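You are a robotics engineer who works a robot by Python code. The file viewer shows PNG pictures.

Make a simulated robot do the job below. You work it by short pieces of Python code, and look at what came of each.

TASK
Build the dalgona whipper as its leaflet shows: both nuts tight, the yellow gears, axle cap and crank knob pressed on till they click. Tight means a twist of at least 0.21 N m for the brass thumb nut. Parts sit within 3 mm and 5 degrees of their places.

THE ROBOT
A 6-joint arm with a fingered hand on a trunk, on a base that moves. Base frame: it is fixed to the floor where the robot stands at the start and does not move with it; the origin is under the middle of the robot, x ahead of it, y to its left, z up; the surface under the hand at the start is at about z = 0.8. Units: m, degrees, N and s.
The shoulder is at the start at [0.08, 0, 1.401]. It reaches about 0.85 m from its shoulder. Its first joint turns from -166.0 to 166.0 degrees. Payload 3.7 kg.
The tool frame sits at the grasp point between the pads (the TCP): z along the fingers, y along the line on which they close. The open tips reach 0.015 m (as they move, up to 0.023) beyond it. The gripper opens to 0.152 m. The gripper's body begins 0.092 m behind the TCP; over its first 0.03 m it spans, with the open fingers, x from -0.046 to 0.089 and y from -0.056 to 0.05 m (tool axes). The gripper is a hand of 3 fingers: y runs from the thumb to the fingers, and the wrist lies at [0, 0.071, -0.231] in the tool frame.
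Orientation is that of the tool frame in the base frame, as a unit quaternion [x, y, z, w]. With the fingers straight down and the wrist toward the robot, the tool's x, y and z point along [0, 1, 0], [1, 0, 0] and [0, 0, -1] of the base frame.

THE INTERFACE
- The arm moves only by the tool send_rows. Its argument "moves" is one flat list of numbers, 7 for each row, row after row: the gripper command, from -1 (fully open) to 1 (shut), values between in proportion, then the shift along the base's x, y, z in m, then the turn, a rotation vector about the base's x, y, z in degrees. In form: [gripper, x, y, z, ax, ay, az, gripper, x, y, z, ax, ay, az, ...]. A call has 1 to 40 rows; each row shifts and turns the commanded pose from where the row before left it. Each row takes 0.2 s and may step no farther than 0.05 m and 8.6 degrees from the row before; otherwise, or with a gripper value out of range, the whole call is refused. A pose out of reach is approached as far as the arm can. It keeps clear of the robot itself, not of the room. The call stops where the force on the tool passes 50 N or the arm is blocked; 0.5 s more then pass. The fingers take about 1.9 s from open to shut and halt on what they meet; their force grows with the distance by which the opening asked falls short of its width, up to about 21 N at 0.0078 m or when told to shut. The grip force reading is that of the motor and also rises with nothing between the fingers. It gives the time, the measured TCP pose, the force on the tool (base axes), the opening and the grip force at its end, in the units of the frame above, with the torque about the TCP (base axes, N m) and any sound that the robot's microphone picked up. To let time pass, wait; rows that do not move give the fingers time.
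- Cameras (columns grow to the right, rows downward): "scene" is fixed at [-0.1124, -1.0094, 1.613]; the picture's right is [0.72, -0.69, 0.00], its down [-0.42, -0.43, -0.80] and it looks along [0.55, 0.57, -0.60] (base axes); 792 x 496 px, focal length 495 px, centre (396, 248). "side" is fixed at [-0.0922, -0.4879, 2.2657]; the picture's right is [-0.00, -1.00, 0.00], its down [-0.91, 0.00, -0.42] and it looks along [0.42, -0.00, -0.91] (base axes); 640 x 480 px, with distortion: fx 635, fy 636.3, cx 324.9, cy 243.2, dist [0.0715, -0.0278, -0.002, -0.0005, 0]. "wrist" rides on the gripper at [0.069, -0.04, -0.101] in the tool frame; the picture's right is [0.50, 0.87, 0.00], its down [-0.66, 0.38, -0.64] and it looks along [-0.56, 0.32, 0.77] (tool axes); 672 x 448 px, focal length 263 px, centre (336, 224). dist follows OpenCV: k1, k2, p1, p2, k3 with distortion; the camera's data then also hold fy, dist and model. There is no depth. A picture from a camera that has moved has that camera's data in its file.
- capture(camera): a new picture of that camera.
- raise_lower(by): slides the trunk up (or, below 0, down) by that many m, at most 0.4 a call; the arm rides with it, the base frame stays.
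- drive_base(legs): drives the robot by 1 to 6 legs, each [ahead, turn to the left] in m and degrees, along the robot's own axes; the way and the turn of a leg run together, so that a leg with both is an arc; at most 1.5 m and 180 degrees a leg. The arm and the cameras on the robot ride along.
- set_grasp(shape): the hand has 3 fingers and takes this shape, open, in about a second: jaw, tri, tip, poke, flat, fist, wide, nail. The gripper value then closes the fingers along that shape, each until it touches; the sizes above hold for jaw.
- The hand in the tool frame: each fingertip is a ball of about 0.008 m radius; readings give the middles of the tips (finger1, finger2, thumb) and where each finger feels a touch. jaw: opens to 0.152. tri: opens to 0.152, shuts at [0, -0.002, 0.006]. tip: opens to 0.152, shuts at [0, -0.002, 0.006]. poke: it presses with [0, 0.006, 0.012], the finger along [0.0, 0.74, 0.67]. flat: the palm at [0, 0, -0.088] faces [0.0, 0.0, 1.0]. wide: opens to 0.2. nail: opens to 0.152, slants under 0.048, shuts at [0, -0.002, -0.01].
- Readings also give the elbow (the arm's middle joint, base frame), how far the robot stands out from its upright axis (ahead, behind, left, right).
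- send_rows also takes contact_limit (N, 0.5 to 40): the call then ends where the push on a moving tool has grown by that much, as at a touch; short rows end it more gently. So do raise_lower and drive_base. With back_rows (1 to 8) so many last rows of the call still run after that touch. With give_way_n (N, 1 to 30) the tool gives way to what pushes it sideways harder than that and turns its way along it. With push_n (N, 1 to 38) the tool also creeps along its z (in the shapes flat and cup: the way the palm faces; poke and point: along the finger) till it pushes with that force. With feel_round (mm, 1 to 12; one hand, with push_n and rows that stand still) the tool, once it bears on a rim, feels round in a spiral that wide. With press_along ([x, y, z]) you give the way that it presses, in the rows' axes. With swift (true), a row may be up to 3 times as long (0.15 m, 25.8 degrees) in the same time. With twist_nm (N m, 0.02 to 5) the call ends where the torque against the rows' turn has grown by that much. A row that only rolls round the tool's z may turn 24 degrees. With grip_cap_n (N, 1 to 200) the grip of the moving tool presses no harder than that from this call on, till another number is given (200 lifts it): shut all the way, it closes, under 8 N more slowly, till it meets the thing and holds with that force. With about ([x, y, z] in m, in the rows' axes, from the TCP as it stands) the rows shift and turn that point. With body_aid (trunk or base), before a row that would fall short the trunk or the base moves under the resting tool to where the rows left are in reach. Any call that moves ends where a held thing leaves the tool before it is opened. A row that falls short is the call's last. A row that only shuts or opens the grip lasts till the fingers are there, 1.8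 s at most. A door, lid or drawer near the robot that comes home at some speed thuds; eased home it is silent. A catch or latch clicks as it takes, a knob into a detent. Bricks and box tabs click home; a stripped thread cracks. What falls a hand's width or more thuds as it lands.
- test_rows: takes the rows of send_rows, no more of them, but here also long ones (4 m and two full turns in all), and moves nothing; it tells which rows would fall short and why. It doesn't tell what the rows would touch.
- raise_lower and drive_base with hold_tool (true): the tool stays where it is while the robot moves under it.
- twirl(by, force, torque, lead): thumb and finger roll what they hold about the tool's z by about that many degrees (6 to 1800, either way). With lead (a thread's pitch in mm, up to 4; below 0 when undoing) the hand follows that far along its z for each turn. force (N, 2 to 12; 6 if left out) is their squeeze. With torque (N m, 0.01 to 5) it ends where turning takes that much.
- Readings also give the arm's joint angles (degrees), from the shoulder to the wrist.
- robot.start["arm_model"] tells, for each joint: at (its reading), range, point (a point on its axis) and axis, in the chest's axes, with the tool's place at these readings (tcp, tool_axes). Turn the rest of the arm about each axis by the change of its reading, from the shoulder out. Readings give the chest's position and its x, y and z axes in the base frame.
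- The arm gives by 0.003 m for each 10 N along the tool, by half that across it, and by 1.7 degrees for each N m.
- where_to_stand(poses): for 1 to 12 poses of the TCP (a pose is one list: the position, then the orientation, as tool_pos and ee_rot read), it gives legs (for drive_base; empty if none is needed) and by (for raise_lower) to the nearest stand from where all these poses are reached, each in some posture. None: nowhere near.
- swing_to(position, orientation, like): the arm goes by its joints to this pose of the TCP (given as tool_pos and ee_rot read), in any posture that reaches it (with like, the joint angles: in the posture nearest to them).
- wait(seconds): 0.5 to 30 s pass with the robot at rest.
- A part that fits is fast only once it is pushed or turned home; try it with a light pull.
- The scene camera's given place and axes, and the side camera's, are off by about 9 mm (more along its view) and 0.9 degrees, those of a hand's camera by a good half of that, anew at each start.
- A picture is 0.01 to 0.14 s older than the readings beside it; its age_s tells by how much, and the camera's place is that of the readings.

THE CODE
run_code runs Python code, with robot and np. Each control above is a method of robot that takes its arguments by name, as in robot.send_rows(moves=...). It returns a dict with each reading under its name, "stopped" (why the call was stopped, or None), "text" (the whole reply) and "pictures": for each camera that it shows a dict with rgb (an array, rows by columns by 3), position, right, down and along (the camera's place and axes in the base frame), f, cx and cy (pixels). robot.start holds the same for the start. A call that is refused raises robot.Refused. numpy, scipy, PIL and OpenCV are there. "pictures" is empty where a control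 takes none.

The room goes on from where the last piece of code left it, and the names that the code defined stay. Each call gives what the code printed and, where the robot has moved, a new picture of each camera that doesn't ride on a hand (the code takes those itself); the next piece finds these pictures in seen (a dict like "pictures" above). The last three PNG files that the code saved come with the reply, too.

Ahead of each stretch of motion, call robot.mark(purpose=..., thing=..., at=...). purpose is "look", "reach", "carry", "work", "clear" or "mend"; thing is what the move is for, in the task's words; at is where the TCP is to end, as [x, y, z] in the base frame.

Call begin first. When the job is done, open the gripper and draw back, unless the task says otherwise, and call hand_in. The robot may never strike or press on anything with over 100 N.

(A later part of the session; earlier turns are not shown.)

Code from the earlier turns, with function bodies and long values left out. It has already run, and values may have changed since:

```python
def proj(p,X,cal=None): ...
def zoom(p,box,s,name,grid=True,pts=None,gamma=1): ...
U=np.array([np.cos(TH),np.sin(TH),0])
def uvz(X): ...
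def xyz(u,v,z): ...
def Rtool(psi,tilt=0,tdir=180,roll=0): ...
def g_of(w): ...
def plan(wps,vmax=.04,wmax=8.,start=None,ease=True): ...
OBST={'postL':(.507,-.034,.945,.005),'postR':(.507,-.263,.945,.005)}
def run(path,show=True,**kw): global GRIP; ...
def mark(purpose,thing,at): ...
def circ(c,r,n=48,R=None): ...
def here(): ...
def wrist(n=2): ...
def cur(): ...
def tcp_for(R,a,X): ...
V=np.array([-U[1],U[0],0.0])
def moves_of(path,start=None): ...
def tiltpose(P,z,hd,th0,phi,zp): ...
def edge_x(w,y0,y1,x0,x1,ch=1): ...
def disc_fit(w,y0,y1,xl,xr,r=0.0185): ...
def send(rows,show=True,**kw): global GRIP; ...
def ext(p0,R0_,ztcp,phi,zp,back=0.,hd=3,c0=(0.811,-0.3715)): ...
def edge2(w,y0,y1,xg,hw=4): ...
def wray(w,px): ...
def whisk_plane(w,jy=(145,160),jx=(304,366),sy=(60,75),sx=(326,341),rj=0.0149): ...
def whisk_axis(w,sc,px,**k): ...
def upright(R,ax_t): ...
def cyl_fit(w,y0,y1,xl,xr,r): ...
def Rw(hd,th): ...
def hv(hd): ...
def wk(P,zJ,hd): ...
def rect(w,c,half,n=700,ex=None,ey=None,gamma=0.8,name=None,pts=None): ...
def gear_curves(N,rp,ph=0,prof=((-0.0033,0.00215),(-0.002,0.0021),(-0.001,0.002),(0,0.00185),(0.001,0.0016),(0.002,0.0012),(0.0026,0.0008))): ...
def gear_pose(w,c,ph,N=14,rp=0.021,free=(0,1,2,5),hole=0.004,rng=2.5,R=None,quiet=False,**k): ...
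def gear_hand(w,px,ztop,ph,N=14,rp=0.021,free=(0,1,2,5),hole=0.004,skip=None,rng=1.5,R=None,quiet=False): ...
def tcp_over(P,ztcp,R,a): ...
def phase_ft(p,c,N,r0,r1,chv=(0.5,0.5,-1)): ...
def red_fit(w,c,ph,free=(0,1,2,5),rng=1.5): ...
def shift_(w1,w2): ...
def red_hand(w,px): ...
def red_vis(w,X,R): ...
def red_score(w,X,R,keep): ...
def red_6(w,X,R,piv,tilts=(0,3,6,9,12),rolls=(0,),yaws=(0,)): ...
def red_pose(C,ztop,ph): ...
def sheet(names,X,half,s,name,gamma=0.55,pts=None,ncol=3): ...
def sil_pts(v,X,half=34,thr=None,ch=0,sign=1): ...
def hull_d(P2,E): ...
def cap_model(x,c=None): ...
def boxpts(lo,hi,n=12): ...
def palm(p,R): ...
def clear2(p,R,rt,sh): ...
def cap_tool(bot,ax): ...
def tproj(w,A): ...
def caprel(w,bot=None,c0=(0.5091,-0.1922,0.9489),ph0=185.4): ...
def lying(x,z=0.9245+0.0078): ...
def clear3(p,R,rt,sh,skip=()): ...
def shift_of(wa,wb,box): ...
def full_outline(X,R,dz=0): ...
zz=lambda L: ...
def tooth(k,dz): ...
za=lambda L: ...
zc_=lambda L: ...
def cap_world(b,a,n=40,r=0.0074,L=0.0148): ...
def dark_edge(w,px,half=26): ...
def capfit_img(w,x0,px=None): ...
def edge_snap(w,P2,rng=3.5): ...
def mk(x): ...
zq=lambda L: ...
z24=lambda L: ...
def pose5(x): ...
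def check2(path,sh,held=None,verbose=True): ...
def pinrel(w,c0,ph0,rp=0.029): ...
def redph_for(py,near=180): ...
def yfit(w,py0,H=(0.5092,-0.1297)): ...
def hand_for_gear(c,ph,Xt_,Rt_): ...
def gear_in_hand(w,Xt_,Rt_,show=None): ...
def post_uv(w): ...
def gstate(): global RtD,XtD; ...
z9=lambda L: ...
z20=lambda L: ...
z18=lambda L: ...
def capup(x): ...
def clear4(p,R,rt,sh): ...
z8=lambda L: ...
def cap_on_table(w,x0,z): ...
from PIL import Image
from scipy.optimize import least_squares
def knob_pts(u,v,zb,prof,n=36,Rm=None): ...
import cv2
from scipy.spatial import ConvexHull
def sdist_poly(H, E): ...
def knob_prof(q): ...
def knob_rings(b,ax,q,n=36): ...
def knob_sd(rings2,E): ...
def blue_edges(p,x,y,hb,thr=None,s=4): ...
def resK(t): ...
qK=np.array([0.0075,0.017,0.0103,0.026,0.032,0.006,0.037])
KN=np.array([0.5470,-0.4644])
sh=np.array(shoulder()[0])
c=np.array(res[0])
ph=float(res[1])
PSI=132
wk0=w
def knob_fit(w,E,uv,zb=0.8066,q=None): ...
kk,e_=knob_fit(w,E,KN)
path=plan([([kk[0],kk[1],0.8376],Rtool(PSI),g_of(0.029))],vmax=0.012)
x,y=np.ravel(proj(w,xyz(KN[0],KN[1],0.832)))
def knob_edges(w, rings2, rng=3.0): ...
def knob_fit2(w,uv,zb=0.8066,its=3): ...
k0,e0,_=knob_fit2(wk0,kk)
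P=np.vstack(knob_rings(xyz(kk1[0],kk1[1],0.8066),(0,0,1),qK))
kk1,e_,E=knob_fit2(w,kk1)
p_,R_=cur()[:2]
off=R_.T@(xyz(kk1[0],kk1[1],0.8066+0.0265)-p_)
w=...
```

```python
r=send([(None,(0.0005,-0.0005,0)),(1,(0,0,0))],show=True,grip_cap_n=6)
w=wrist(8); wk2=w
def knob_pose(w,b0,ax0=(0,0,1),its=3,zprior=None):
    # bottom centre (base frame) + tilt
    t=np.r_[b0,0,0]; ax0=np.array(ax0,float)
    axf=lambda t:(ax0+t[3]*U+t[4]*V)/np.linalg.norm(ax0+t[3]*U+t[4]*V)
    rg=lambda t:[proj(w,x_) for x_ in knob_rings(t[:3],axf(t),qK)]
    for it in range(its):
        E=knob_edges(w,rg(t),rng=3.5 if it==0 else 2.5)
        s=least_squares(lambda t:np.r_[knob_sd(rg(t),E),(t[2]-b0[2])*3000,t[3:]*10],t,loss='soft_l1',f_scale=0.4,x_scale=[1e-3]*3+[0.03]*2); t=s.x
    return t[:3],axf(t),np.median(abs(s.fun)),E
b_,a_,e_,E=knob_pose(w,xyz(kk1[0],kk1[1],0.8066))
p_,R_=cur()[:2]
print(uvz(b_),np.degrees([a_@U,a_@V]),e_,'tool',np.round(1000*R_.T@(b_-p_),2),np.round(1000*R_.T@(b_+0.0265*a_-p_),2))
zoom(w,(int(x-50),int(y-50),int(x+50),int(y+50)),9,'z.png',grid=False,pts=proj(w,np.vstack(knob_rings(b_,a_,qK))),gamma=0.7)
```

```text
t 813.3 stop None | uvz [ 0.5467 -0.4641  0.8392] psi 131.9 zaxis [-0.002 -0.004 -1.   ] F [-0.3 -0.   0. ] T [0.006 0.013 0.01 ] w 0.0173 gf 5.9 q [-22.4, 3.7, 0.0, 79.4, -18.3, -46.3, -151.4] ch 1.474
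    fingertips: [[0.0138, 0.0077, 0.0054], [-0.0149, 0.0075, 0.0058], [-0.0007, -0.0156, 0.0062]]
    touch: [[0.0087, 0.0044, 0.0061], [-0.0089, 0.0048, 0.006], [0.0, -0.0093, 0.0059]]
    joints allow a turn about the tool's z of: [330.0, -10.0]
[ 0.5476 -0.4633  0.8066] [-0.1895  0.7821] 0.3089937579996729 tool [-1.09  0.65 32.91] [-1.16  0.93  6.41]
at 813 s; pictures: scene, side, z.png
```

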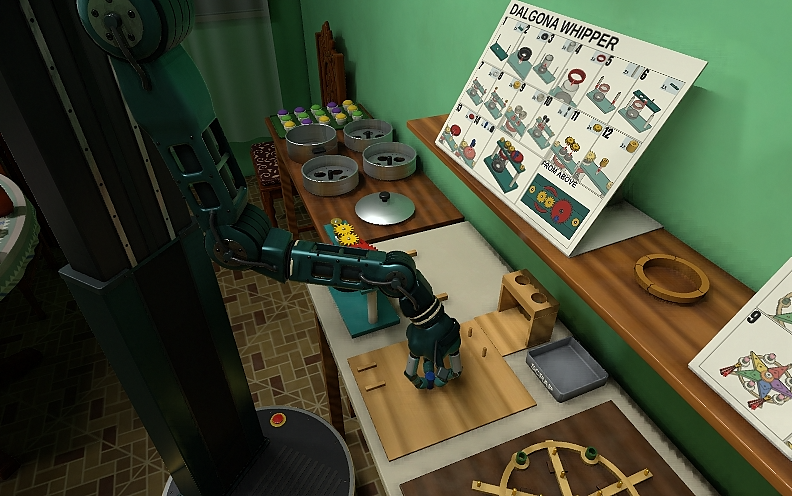

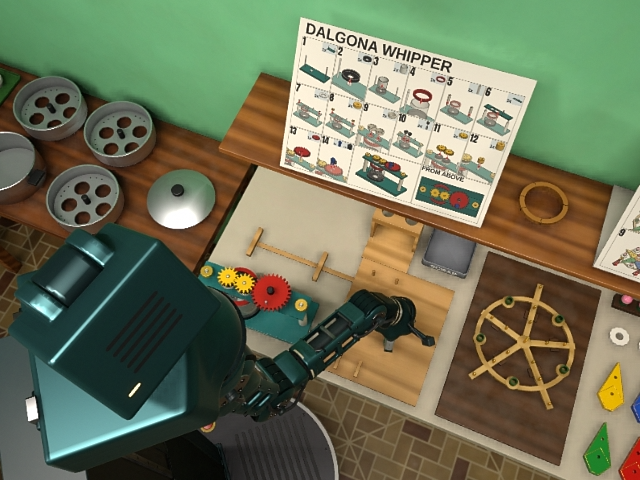

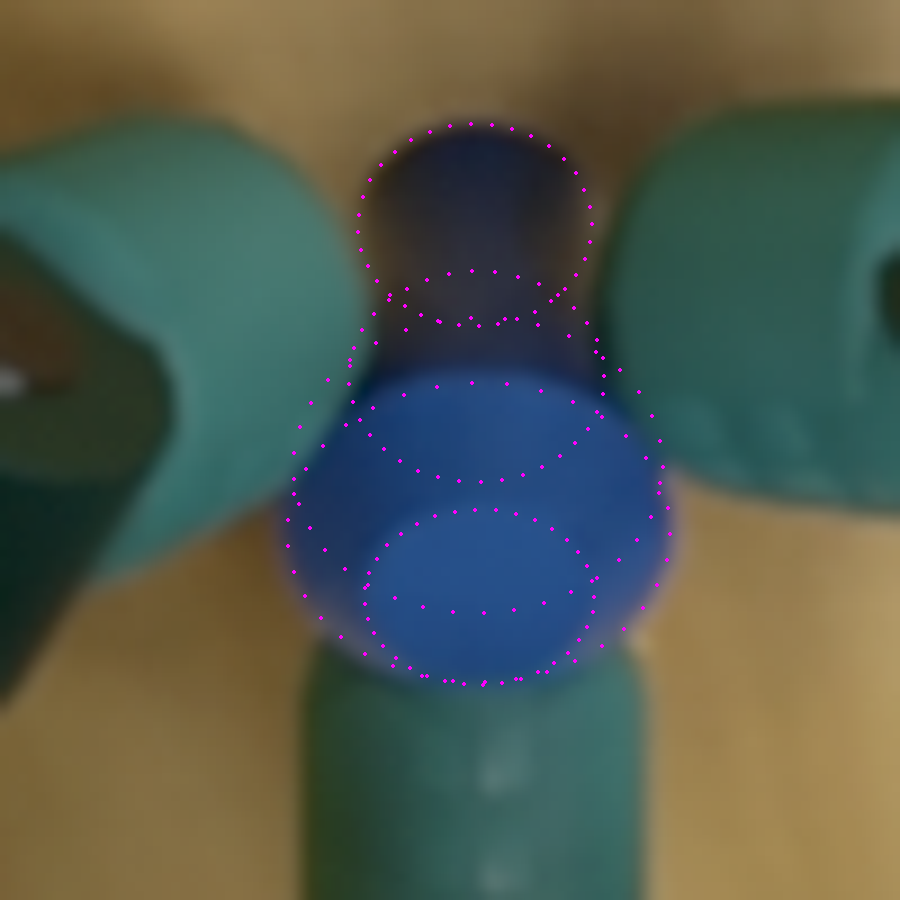

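```python
T_=np.array([[0.0138,0.0077],[-0.0149,0.0075],[-0.0007,-0.0156]])
s=least_squares(lambda t:np.hypot(*(T_-t[:2]).T)-t[2],[0,0,0.015]); print(s.x)
def knob_tool(w,ctr,t0=(0,0,0.031),its=3):
    # unknown: mouth (tool frame); the axis passes through ctr at tool z=0.006
    C=np.array([ctr[0],ctr[1],0.006]); t=np.array(t0,float)
    axf=lambda t:(C-t)/np.linalg.norm(C-t)
    rg=lambda t:[tproj(w,x_) for x_ in knob_rings(t,axf(t),qK)]
    for it in range(its):
        E=knob_edges(w,rg(t),rng=3.5 if it==0 else 2.5)
        Rg=rg(t); yb=np.ravel(tproj(w,t))[1]; ym=np.ravel(tproj(w,t+axf(t)*0.032))[1]
        E=E[(E[:,1]<yb+5)|(E[:,1]>ym)]
        s=least_squares(lambda t:knob_sd(rg(t),E),t,loss='soft_l1',f_scale=0.4,x_scale=1e-3); t=s.x
    return t,axf(t),np.median(abs(s.fun)),E
botK,axK,e_,E=knob_tool(w,s.x[:2]); print(np.round(botK*1000,2),axK,e_,len(E))
zoom(w,(int(x-50),int(y-50),int(x+50),int(y+50)),9,'z.png',grid=False,pts=tproj(w,np.vstack(knob_rings(botK,axK,qK))),gamma=0.7)
PIN=c[:2]+0.029*np.array([np.cos(np.radians(ph)),np.sin(np.radians(ph))]); print(PIN)
OBST.pop('knob',None)
tgt=tcp_for(Rtool(PSI),botK,[PIN[0],PIN[1],0.9627+0.006]); print(tgt)
wps=[([0.5465,-0.463,0.865],Rtool(PSI),None),([0.535,-0.42,0.935],Rtool(PSI),None),([0.505,-0.32,0.998],Rtool(PSI+3),None),([0.485,-0.235,1.005],Rtool(PSI+2),None),(tgt,Rtool(PSI),None)]
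path=plan(wps,vmax=0.024)
print(len(path)); check2(path,sh,verbose=True)
print(robot.test_rows(moves=moves_of(path))['text'][:600])
```

```text
[-0.0005  0.0004  0.016 ]
[-0.76  0.42 32.12] [ 0.01    0.0005 -0.9999] 0.2903939383326559 56
[ 0.4808 -0.1943]
(np.float64(0.48050916658800635), np.float64(-0.19514461497981803), np.float64(1.0008199258628434))
17
[ 0.547 -0.464  0.851] [ -23.    4.    0.   82.  -18.  -49. -152.] table 0.029 trunk 0.112 obst 0.114 shelf 0.156 margin 20
[ 0.546 -0.462  0.873] [ -23.    3.    0.   88.  -16.  -54. -154.] table 0.051 trunk 0.109 obst 0.122 shelf 0.146 margin 18
[ 0.544 -0.453  0.894] [ -24.    1.    0.   94.  -16.  -59. -154.] table 0.072 trunk 0.105 obst 0.114 shelf 0.138 margin 18
[ 0.54  -0.44   0.912] [ -26.   -0.    0.  100.  -17.  -63. -153.] table 0.090 trunk 0.101 obst 0.104 shelf 0.131 margin 19
[ 0.537 -0.426  0.929] [ -28.   -1.    0.  105.  -18.  -68. -152.] table 0.107 trunk 0.097 obst 0.096 shelf 0.124 margin 20
[ 0.532 -0.41   0.945] [ -31.   -3.    0.  110.  -19.  -72. -151.] table 0.123 trunk 0.094 obst 0.091 shelf 0.121 margin 21
[ 0.527 -0.394  0.96 ] [ -34.   -4.    0.  114.  -20.  -76. -150.] table 0.138 trunk 0.090 obst 0.084 shelf 0.120 margin 22
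[ 0.522 -0.376  0.973] [ -37.   -5.    0.  119.  -21.  -79. -149.] table 0.151 trunk 0.088 obst 0.076 shelf 0.121 margin 23
[ 0.516 -0.358  0.985] [ -41.   -6.    0.  122.  -23.  -83. -147.] table 0.163 trunk 0.085 obst 0.068 shelf 0.123 margin 25
[ 0.51  -0.338  0.993] [ -45.   -7.    0.  125.  -25.  -86. -145.] table 0.171 trunk 0.081 obst 0.058 shelf 0.128 margin 22
[ 0.504 -0.316  0.999] [ -50.   -8.    0.  127.  -27.  -89. -142.] table 0.177 trunk 0.078 obst 0.051 shelf 0.133 margin 20
[ 0.498 -0.295  1.001] [ -55.   -8.    0.  128.  -30.  -92. -138.] table 0.179 trunk 0.077 obst 0.046 shelf 0.139 margin 19
[ 0.493 -0.273  1.003] [ -61.   -9.    0.  129.  -33.  -95. -134.] table 0.181 trunk 0.078 obst 0.044 shelf 0.144 margin 18
[ 0.488 -0.251  1.005] [ -67.   -8.    0.  129.  -35.  -98. -130.] table 0.183 trunk 0.080 obst 0.041 shelf 0.148 margin 17
[ 0.484 -0.229  1.005] [ -72.   -8.    0.  129.  -38. -101. -125.] table 0.183 trunk 0.082 obst 0.031 shelf 0.153 margin 14
[ 0.481 -0.206  1.003] [ -78.   -6.    0.  127.  -40. -104. -121.] table 0.181 trunk 0.085 obst 0.025 shelf 0.155 margin 11
[ 0.481 -0.195  1.001] [ -80.   -6.    0.  126.  -41. -106. -118.] table 0.179 trunk 0.086 obst 0.024 shelf 0.156 margin 9
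max dq [6. 1. 0. 6. 3. 5. 5.]
every row is in reach
fingertips at the last pose, as now bent (base frame): [[0.365, -0.349, 0.993], [0.392, -0.338, 0.993], [0.387, -0.366, 0.993]]
at 813 s; pictures: scene, side, z.png
```

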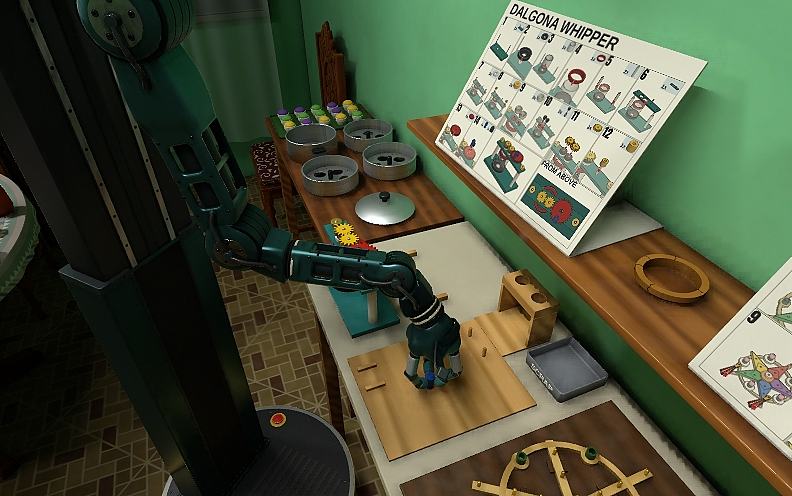

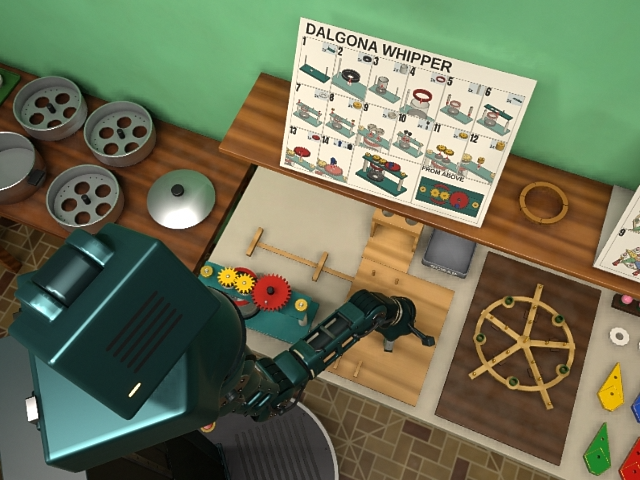

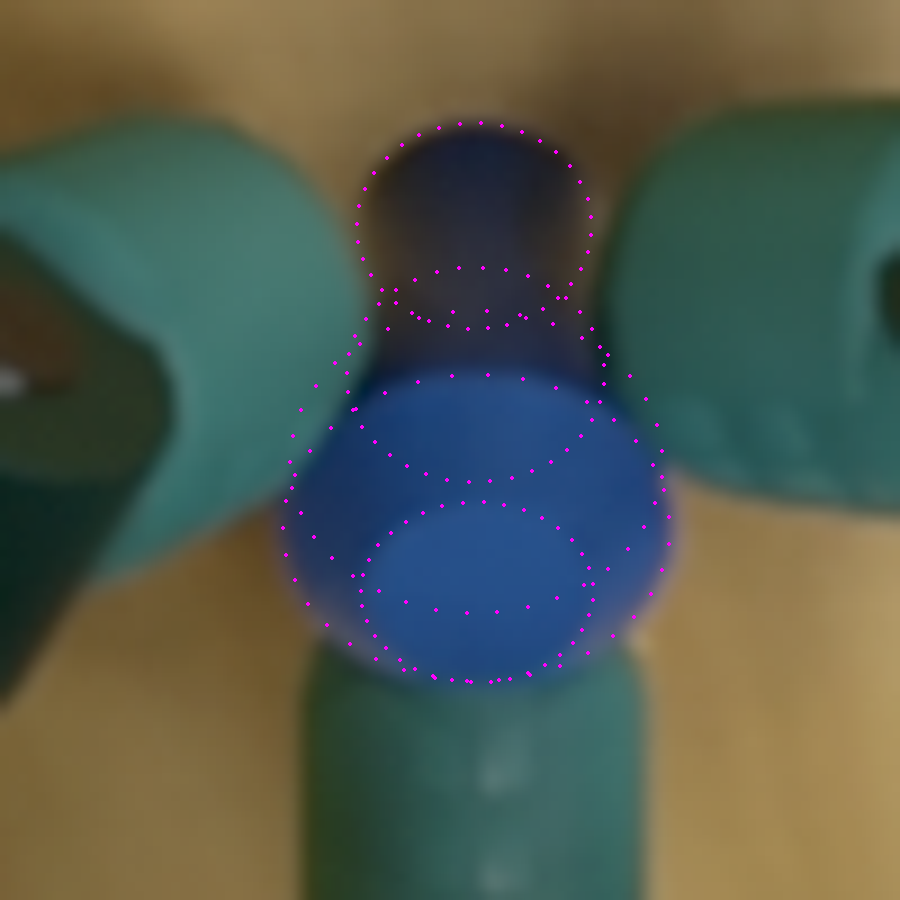

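```python
PS2=145
tgt=np.array(tcp_for(Rtool(PS2),botK,[PIN[0],PIN[1],0.9627+0.0085])); print(tgt)
wps=[([0.5465,-0.463,0.865],Rtool(PSI),None),([0.535,-0.42,0.935],Rtool(PSI+2),None),([0.505,-0.32,0.998],Rtool(PSI+7),None),([0.485,-0.235,1.006],Rtool(PS2-1),None),(tgt,Rtool(PS2),None)]
path=plan(wps,vmax=0.024)
check2(path,sh,verbose=False)
t_=robot.test_rows(moves=moves_of(path))['text']; print(t_[:100])
assert 'every row is in reach' in t_
mark('carry','crank knob',list(tgt))
r=run(path,show=True)
w=wrist(8); wk3=w
Image.fromarray(w['rgb']).resize((1344,896),Image.LANCZOS).save('w_full.png')
res=red_fit(w,c,ph); c=np.array(res[0]); ph=float(res[1]); print(c,ph,here())
PIN=c[:2]+0.029*np.array([np.cos(np.radians(ph)),np.sin(np.radians(ph))]); print(PIN)
def pin_pts(P,z0): 
    return np.vstack([circ(xyz(P[0],P[1],z0),0.003,n=20),circ(xyz(P[0],P[1],z0+0.014),0.003,n=20)])
zoom(w,(300,135,380,215),11,'z.png',grid=False,pts=np.vstack([tproj(w,knob_rings(botK,axK,qK)[0]),proj(w,pin_pts(PIN,c[2]))]),gamma=0.7)
```

```text
[ 0.4807 -0.1952  1.0033]
max dq [6. 1. 0. 6. 2. 5. 4.]
every row is in reach
fingertips at the last pose, as now bent (base frame): [[0.365, -0.352, 0.996]
t 817.3 stop None | uvz [ 0.4797 -0.196   1.0013] psi 144.5 zaxis [ 0.004  0.001 -1.   ] F [-0.4  0.2  0.7] T [0.028 0.011 0.   ] w 0.017 gf 6.3 q [-79.1, -8.7, 0.0, 128.8, -35.9, -98.3, -127.7] ch 1.474
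    fingertips: [[0.0138, 0.0077, 0.0054], [-0.0149, 0.0075, 0.0058], [-0.0007, -0.0156, 0.0062]]
    touch: [[0.0085, 0.0047, 0.0056], [-0.0092, 0.0053, 0.0059], [0.0003, -0.0106, 0.0065]]
    joints allow a turn about the tool's z of: [20.0, -40.0]
track n [277] / 288 med 0.29 d [ 0.4  0.8 -0.8  0.   0.  -2.3]
[ 0.5098 -0.1918  0.9488] 183.04409671371786 [ 0.4804 -0.196   1.0017]
[ 0.4809 -0.1933]
at 817 s; pictures: scene, side, w_full.png, z.png
```

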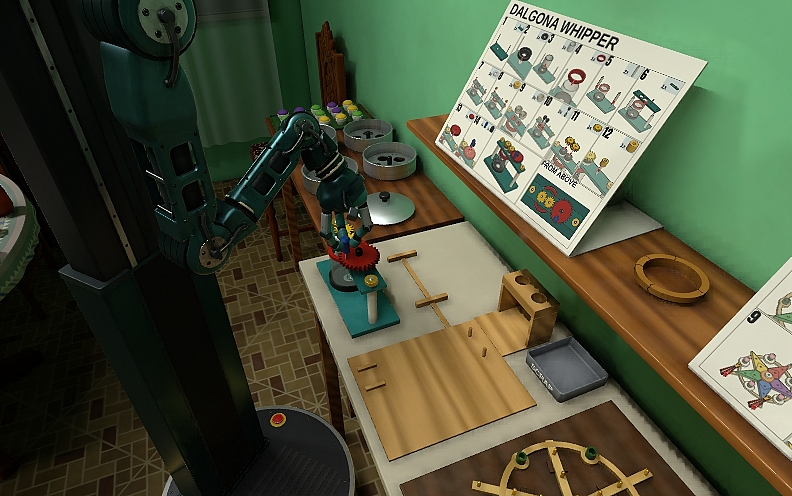

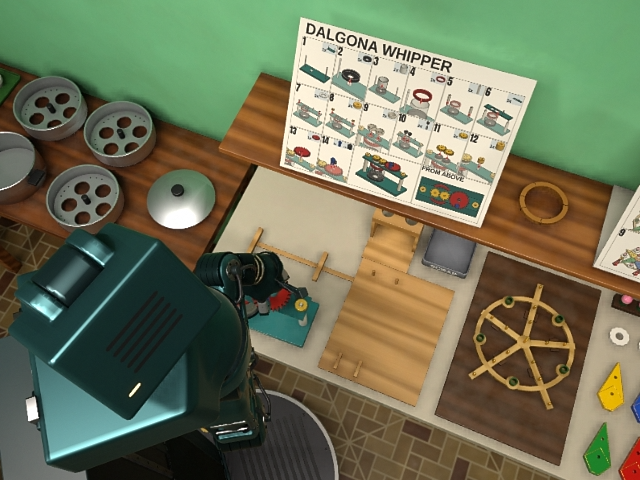

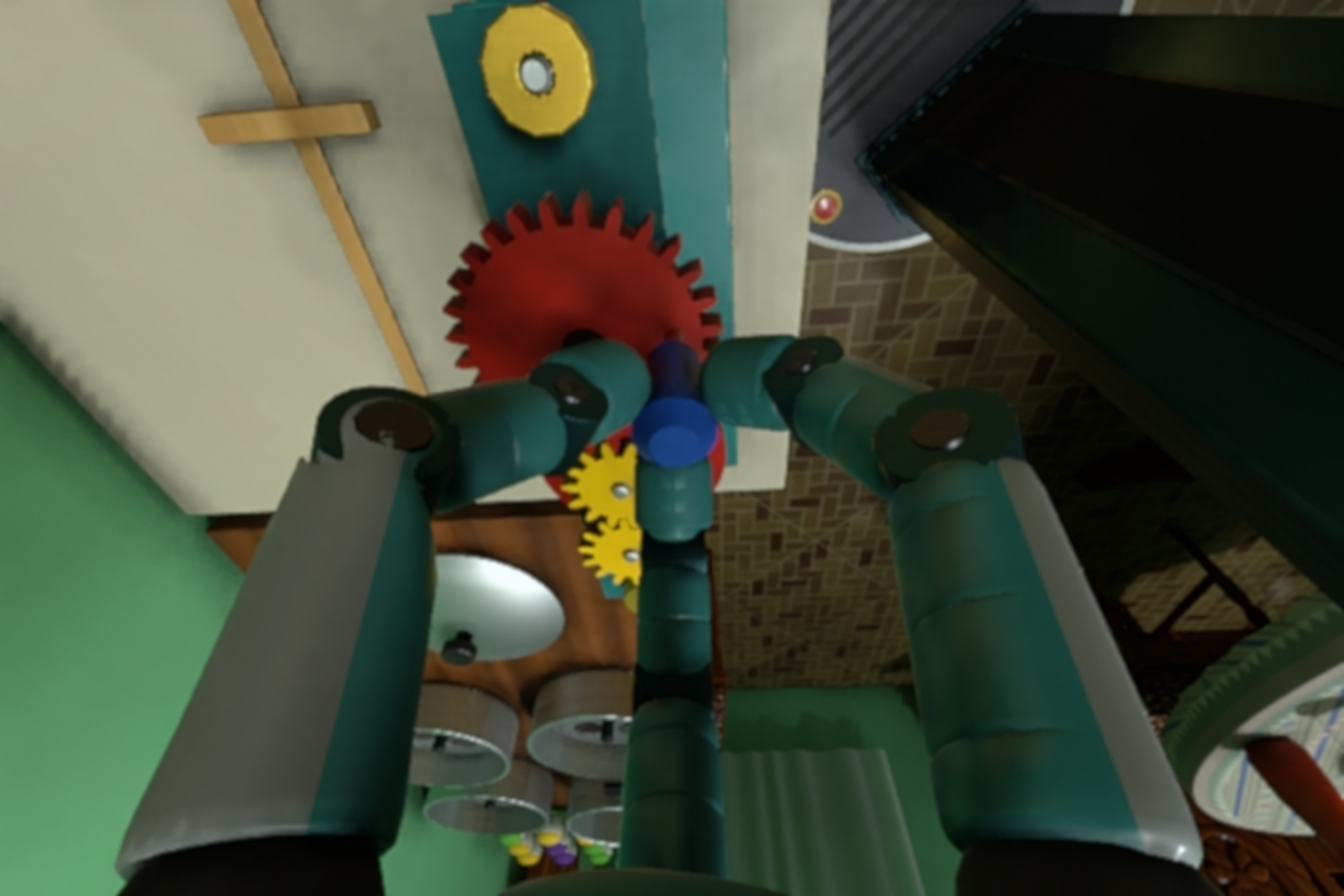

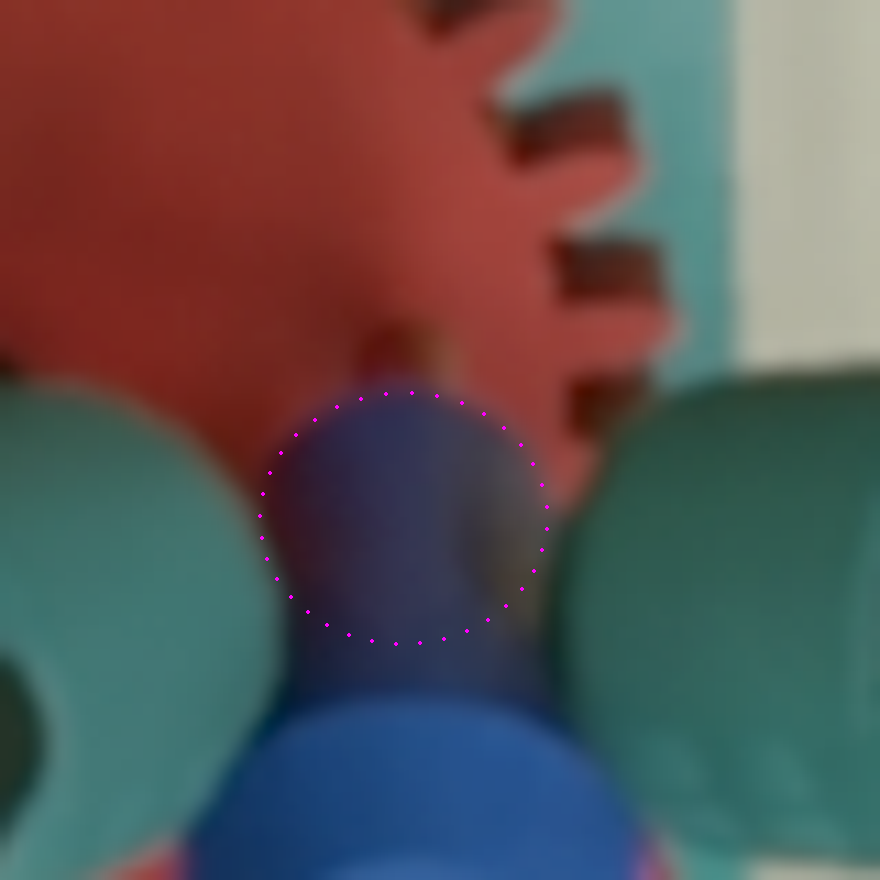

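```python
def pin_pts(P,z0): 
    a=np.linspace(0,2*np.pi,20,endpoint=False)
    return np.array([xyz(P[0]+0.003*np.cos(t),P[1]+0.003*np.sin(t),z) for z in (z0,z0+0.014) for t in a])
print('in-hand shift px', shift_of(wk2,w,(322,195,352,228)))
def knobrel(w,show=True):
    global c,ph,PIN
    res=red_fit(w,c,ph); c=np.array(res[0]); ph=float(res[1])
    PIN=c[:2]+0.029*np.array([np.cos(np.radians(ph)),np.sin(np.radians(ph))])
    p_,R_=cur()[:2]; m=uvz(p_+R_@botK); a=R_@axK
    d=np.r_[PIN-m[:2],m[2]-c[2]]
    print('gear',c,round(ph,1),'pin',PIN,'mouth',m,'pin-mouth, height mm',np.round(d*1000,1),'tilt',np.round(np.degrees([a@U,a@V]),1))
    zoom(w,(312,148,362,198),17,'z.png',grid=False,pts=np.vstack([tproj(w,knob_rings(botK,axK,qK)[0]),proj(w,pin_pts(PIN,c[2]))]),gamma=0.7)
    return d
d=knobrel(w)
p_,R_=cur()[:2]
print(np.ravel(tproj(w,botK)), np.ravel(proj(w,p_+R_@botK)))
```

```text
in-hand shift px (array([0.15, 0.53], dtype=float32), 0.943)
track n [272] / 273 med 0.29 d [-0.   0.  -0.   0.   0.   0.1]
gear [ 0.5098 -0.1918  0.9488] 183.0 pin [ 0.4809 -0.1933] mouth [ 0.4806 -0.1951  0.9696] pin-mouth, height mm [ 0.3  1.7 20.8] tilt [-0.6 -0.6]
[336.1912 181.9782] [336.1912 181.9782]
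at 817 s; pictures: z.png
```

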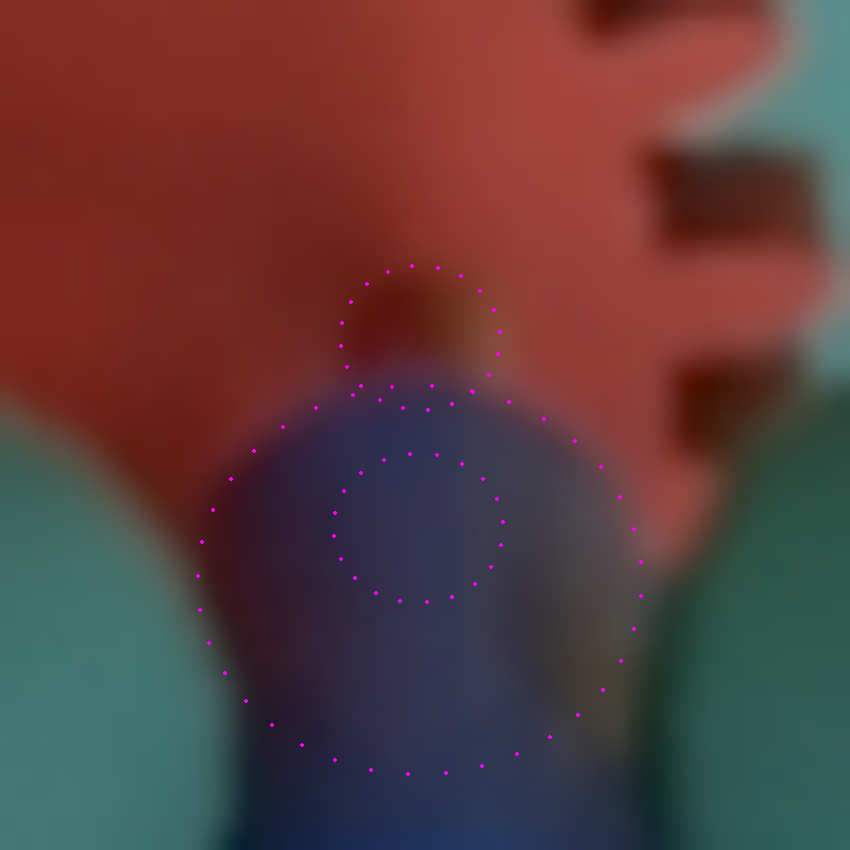

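```python
mark('carry','crank knob',[0.4806,-0.194,0.997])
r=send([(None,(0.0001,0.0012,-0.002)),(None,(0,0.0005,-0.0023))],show=True,contact_limit=3)
w=wrist(8); wk4=w
print('in-hand shift px', shift_of(wk3,w,(322,195,352,228)))
d=knobrel(w)
```

```text
t 818.1 stop None | uvz [ 0.48   -0.1941  0.9971] psi 144.6 zaxis [ 0.  0. -1.] F [0.2 0.9 0.2] T [-0.019 -0.007  0.01 ] w 0.017 gf 5.1 q [-79.5, -8.7, 0.0, 127.8, -35.9, -97.7, -126.9] ch 1.474
    fingertips: [[0.0138, 0.0077, 0.0054], [-0.0149, 0.0075, 0.0058], [-0.0007, -0.0156, 0.0062]]
    touch: [[0.0095, 0.0056, 0.0066], [-0.0092, 0.0055, 0.006], [0.0009, -0.0106, 0.0063]]
    joints allow a turn about the tool's z of: [20.0, -40.0]
in-hand shift px (array([ 0.03, -0.  ], dtype=float32), 0.999)
track n [286] / 288 med 0.30 d [-0.6 -0.3 -0.1  0.   0.   0.1]
gear [ 0.5094 -0.1923  0.9487] 183.1 pin [ 0.4804 -0.1939] mouth [ 0.4805 -0.1933  0.9652] pin-mouth, height mm [-0.1 -0.6 16.5] tilt [-0.4 -0.5]
at 818 s; pictures: scene, side, z.png
```

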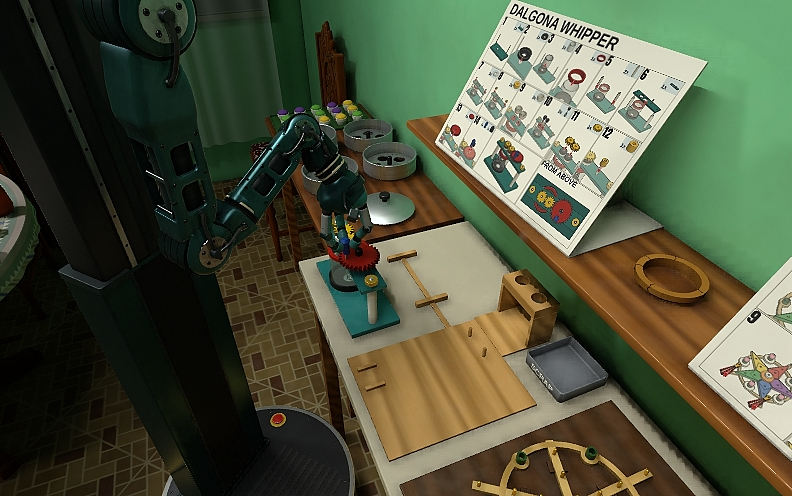

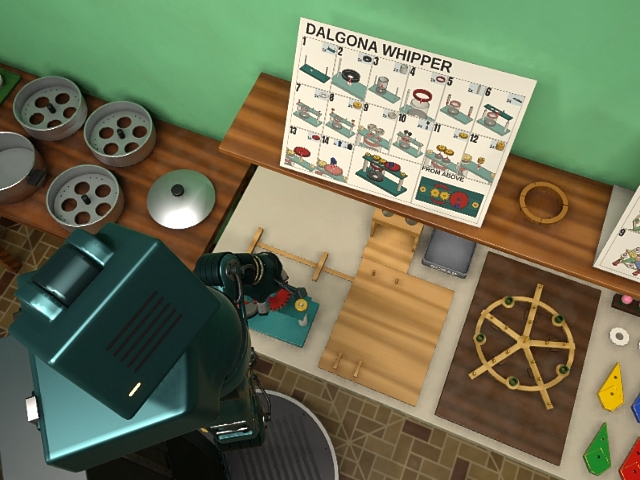

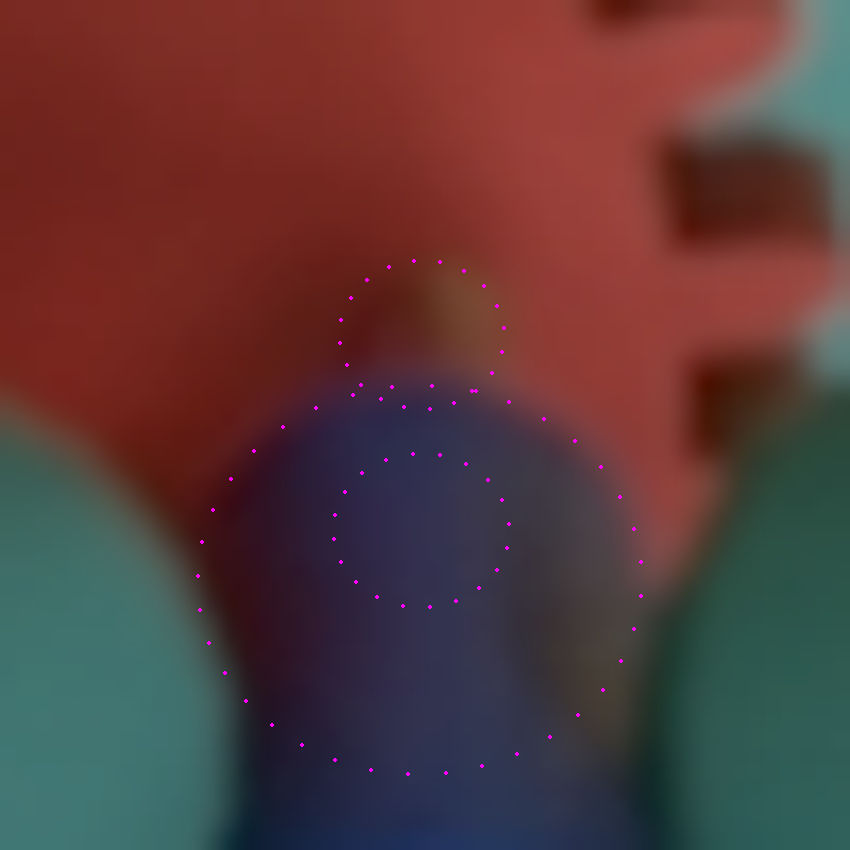

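```python
mark('carry','crank knob',[0.4803,-0.1942,0.988])
z0=here()[2]
gc=g_of(0.026)
r=send([(None,(0,0,-0.003)),(None,(0,0,-0.003)),(None,(0,0,-0.003)),(gc,(0,0,0))],show=True,contact_limit=3)
print('dz',(here()[2]-z0)*1000)
if r['stopped'] is not None and z0-here()[2]>0.006:
    r=send([(gc,(0,0,0))],show=True)
print([l for l in r['text'].split('\n') if 'heard' in l])
w=wrist(8); wk5=w
res=red_fit(w,c,ph); c=np.array(res[0]); ph=float(res[1])
PIN=c[:2]+0.029*np.array([np.cos(np.radians(ph)),np.sin(np.radians(ph))]); print(c,ph,PIN,here())
zoom(w,(287,145,387,245),9,'z.png',grid=False,pts=proj(w,np.vstack(knob_rings(xyz(PIN[0],PIN[1],c[2]+0.003),(0,0,1),qK))),gamma=0.7)
```

```text
t 820.0 stop None | uvz [ 0.4801 -0.1946  0.9895] psi 144.6 zaxis [ 0.002  0.001 -1.   ] F [-0.6  0.1 -0.1] T [-0.032 -0.001  0.   ] w 0.0261 gf 0.1 q [-79.6, -9.3, 0.0, 126.2, -35.8, -95.9, -125.5] ch 1.474
    fingertips: [[0.0179, 0.0108, 0.0058], [-0.0187, 0.0097, 0.0069], [-0.0003, -0.021, 0.0054]]
    joints allow a turn about the tool's z of: [30.0, -40.0]
dz -7.824278488782532
[]
track n [324] / 324 med 0.30 d [ -0.5  -0.3   1.6   0.    0.  -13.8]
[ 0.5091 -0.1928  0.9503] 182.25858889338656 [ 0.4801 -0.1939] [ 0.4802 -0.1944  0.9887]
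at 820 s; pictures: scene, side, z.png
```

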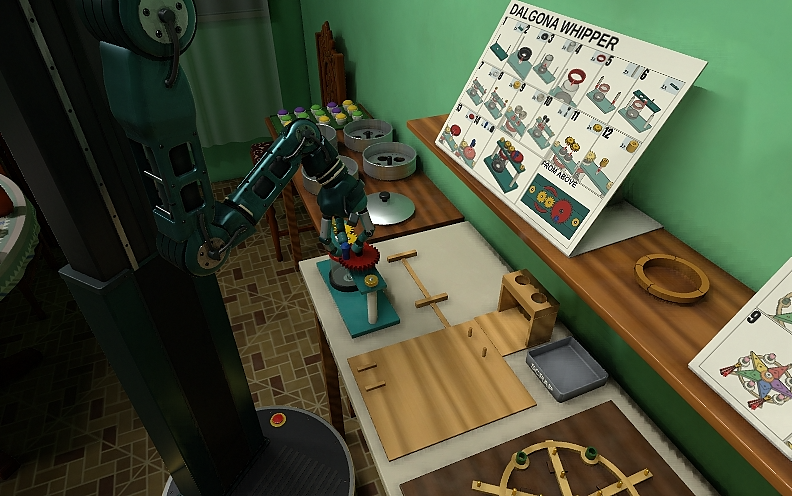

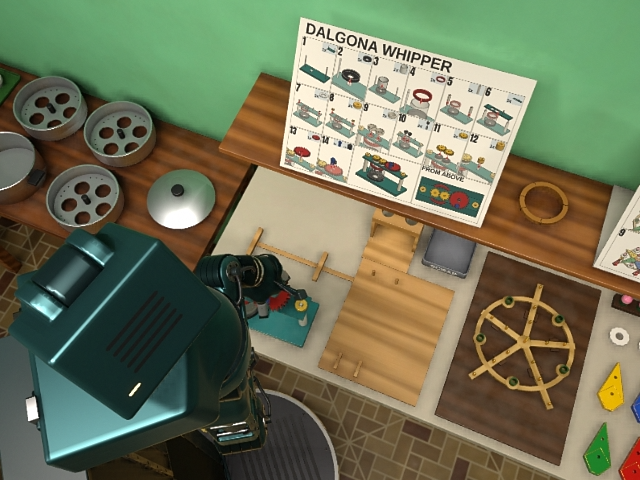

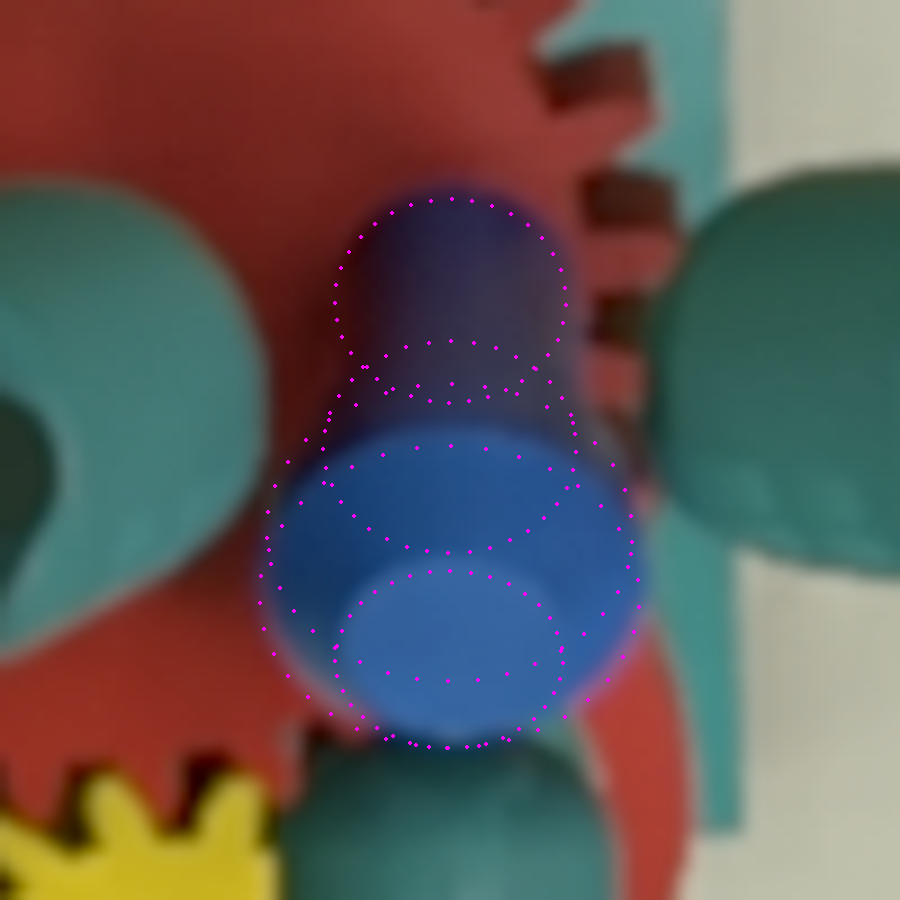

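```python
mark('reach','crank knob',[0.480,-0.194,1.0075])
rows=[(None,(0,0,0.007)),(None,(0,0,0.007)),(None,(0,0,0.005)),(1,(0,0,0))]
r=send(rows,show=True,grip_cap_n=200)
w=wrist(8); wk6=w
res=red_fit(w,c,ph); c=np.array(res[0]); ph=float(res[1])
PIN=c[:2]+0.029*np.array([np.cos(np.radians(ph)),np.sin(np.radians(ph))]); print(c,ph,PIN,here())
zoom(w,(287,135,387,235),9,'z.png',grid=False,pts=proj(w,np.vstack(knob_rings(xyz(PIN[0],PIN[1],c[2]+0.002),(0,0,1),qK))),gamma=0.7)
```

```text
t 822.4 stop None | uvz [ 0.4812 -0.1923  1.0062] psi 144.6 zaxis [ 0.002  0.001 -1.   ] F [-0.8 -0.5  0. ] T [-0.013  0.006  0.03 ] w 0.0 gf 20.6 q [-79.8, -7.9, 0.0, 129.3, -36.2, -99.7, -128.1] ch 1.474
    fingertips: [[0.0052, 0.0033, 0.0059], [-0.0061, 0.0035, 0.0061], [0.0002, -0.0064, 0.0066]]
    joints allow a turn about the tool's z of: [20.0, -40.0]
track n [324] / 324 med 0.30 d [ 1.9  0.3 -2.8  0.   0.  -3.5]
[ 0.5107 -0.1918  0.9475] 182.05807149154606 [ 0.4817 -0.1929] [ 0.4818 -0.1928  1.0067]
at 822 s; pictures: scene, side, z.png
```

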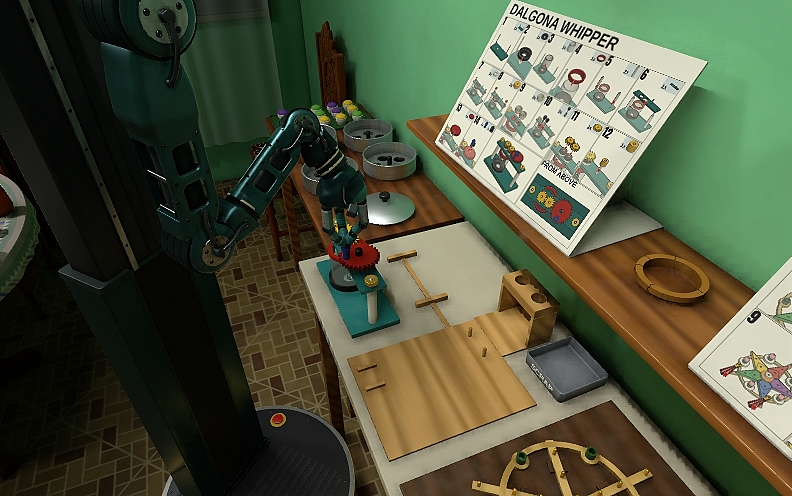

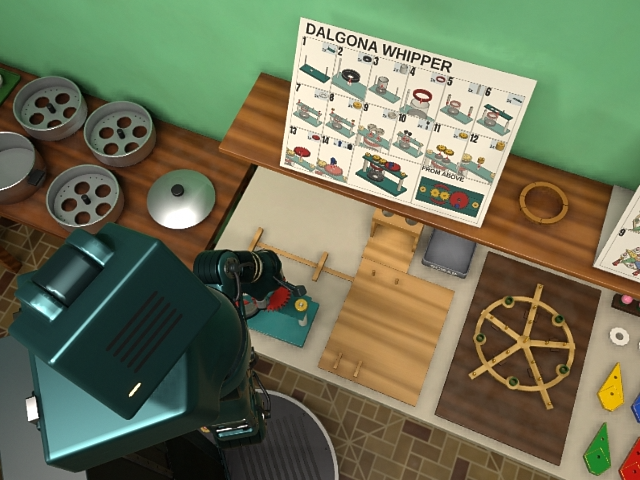

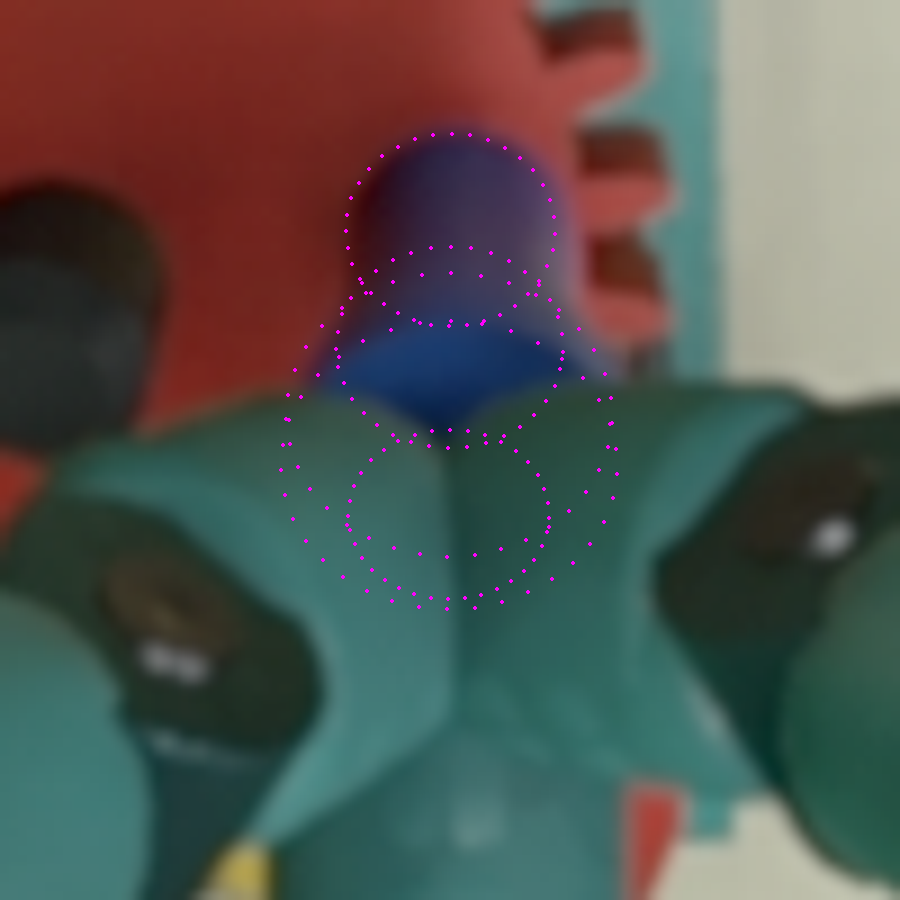

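```python
mark('work','crank knob',[0.4806,-0.1935,1.000])
r=send([(None,(-0.0005,-0.0002,0))]+[(None,(0,0,0))]*7,show=True,push_n=15)
print([l for l in r['text'].split('\n') if 'heard' in l])
w=wrist(8); wk7=w
res=red_fit(w,c,ph); c=np.array(res[0]); ph=float(res[1])
PIN=c[:2]+0.029*np.array([np.cos(np.radians(ph)),np.sin(np.radians(ph))]); print(c,ph,PIN,here())
zoom(w,(287,135,387,235),9,'z.png',grid=False,pts=proj(w,np.vstack(knob_rings(xyz(PIN[0],PIN[1],c[2]+0.0),(0,0,1),qK))),gamma=0.7)
```

```text
t 824.5 stop None | uvz [ 0.4782 -0.1934  1.    ] psi 144.5 zaxis [ 0.003 -0.    -1.   ] F [-3.5 -1.5 12.8] T [-0.098  0.091 -0.02 ] w 0.0 gf 12.7 q [-79.9, -8.4, 0.0, 128.1, -36.3, -98.3, -127.0] ch 1.475
    mean force: [-3.15, 0.64, 12.88]
    fingertips: [[0.0052, 0.0033, 0.0059], [-0.0053, 0.0038, 0.0061], [-0.0001, -0.0074, 0.006]]
    touch: [[0.0039, -0.0001, 0.0101], -, -]
    joints allow a turn about the tool's z of: [30.0, -40.0]
    heard: snap, pop
['heard: snap, pop']
track n [284] / 288 med 0.47 d [-4.2 -0.4  6.6  0.   0.   8.3]
[ 0.5069 -0.1936  0.9541] 182.5313879622766 [ 0.4779 -0.1949] [ 0.4786 -0.193   0.9999]
at 825 s; pictures: scene, side, z.png
```

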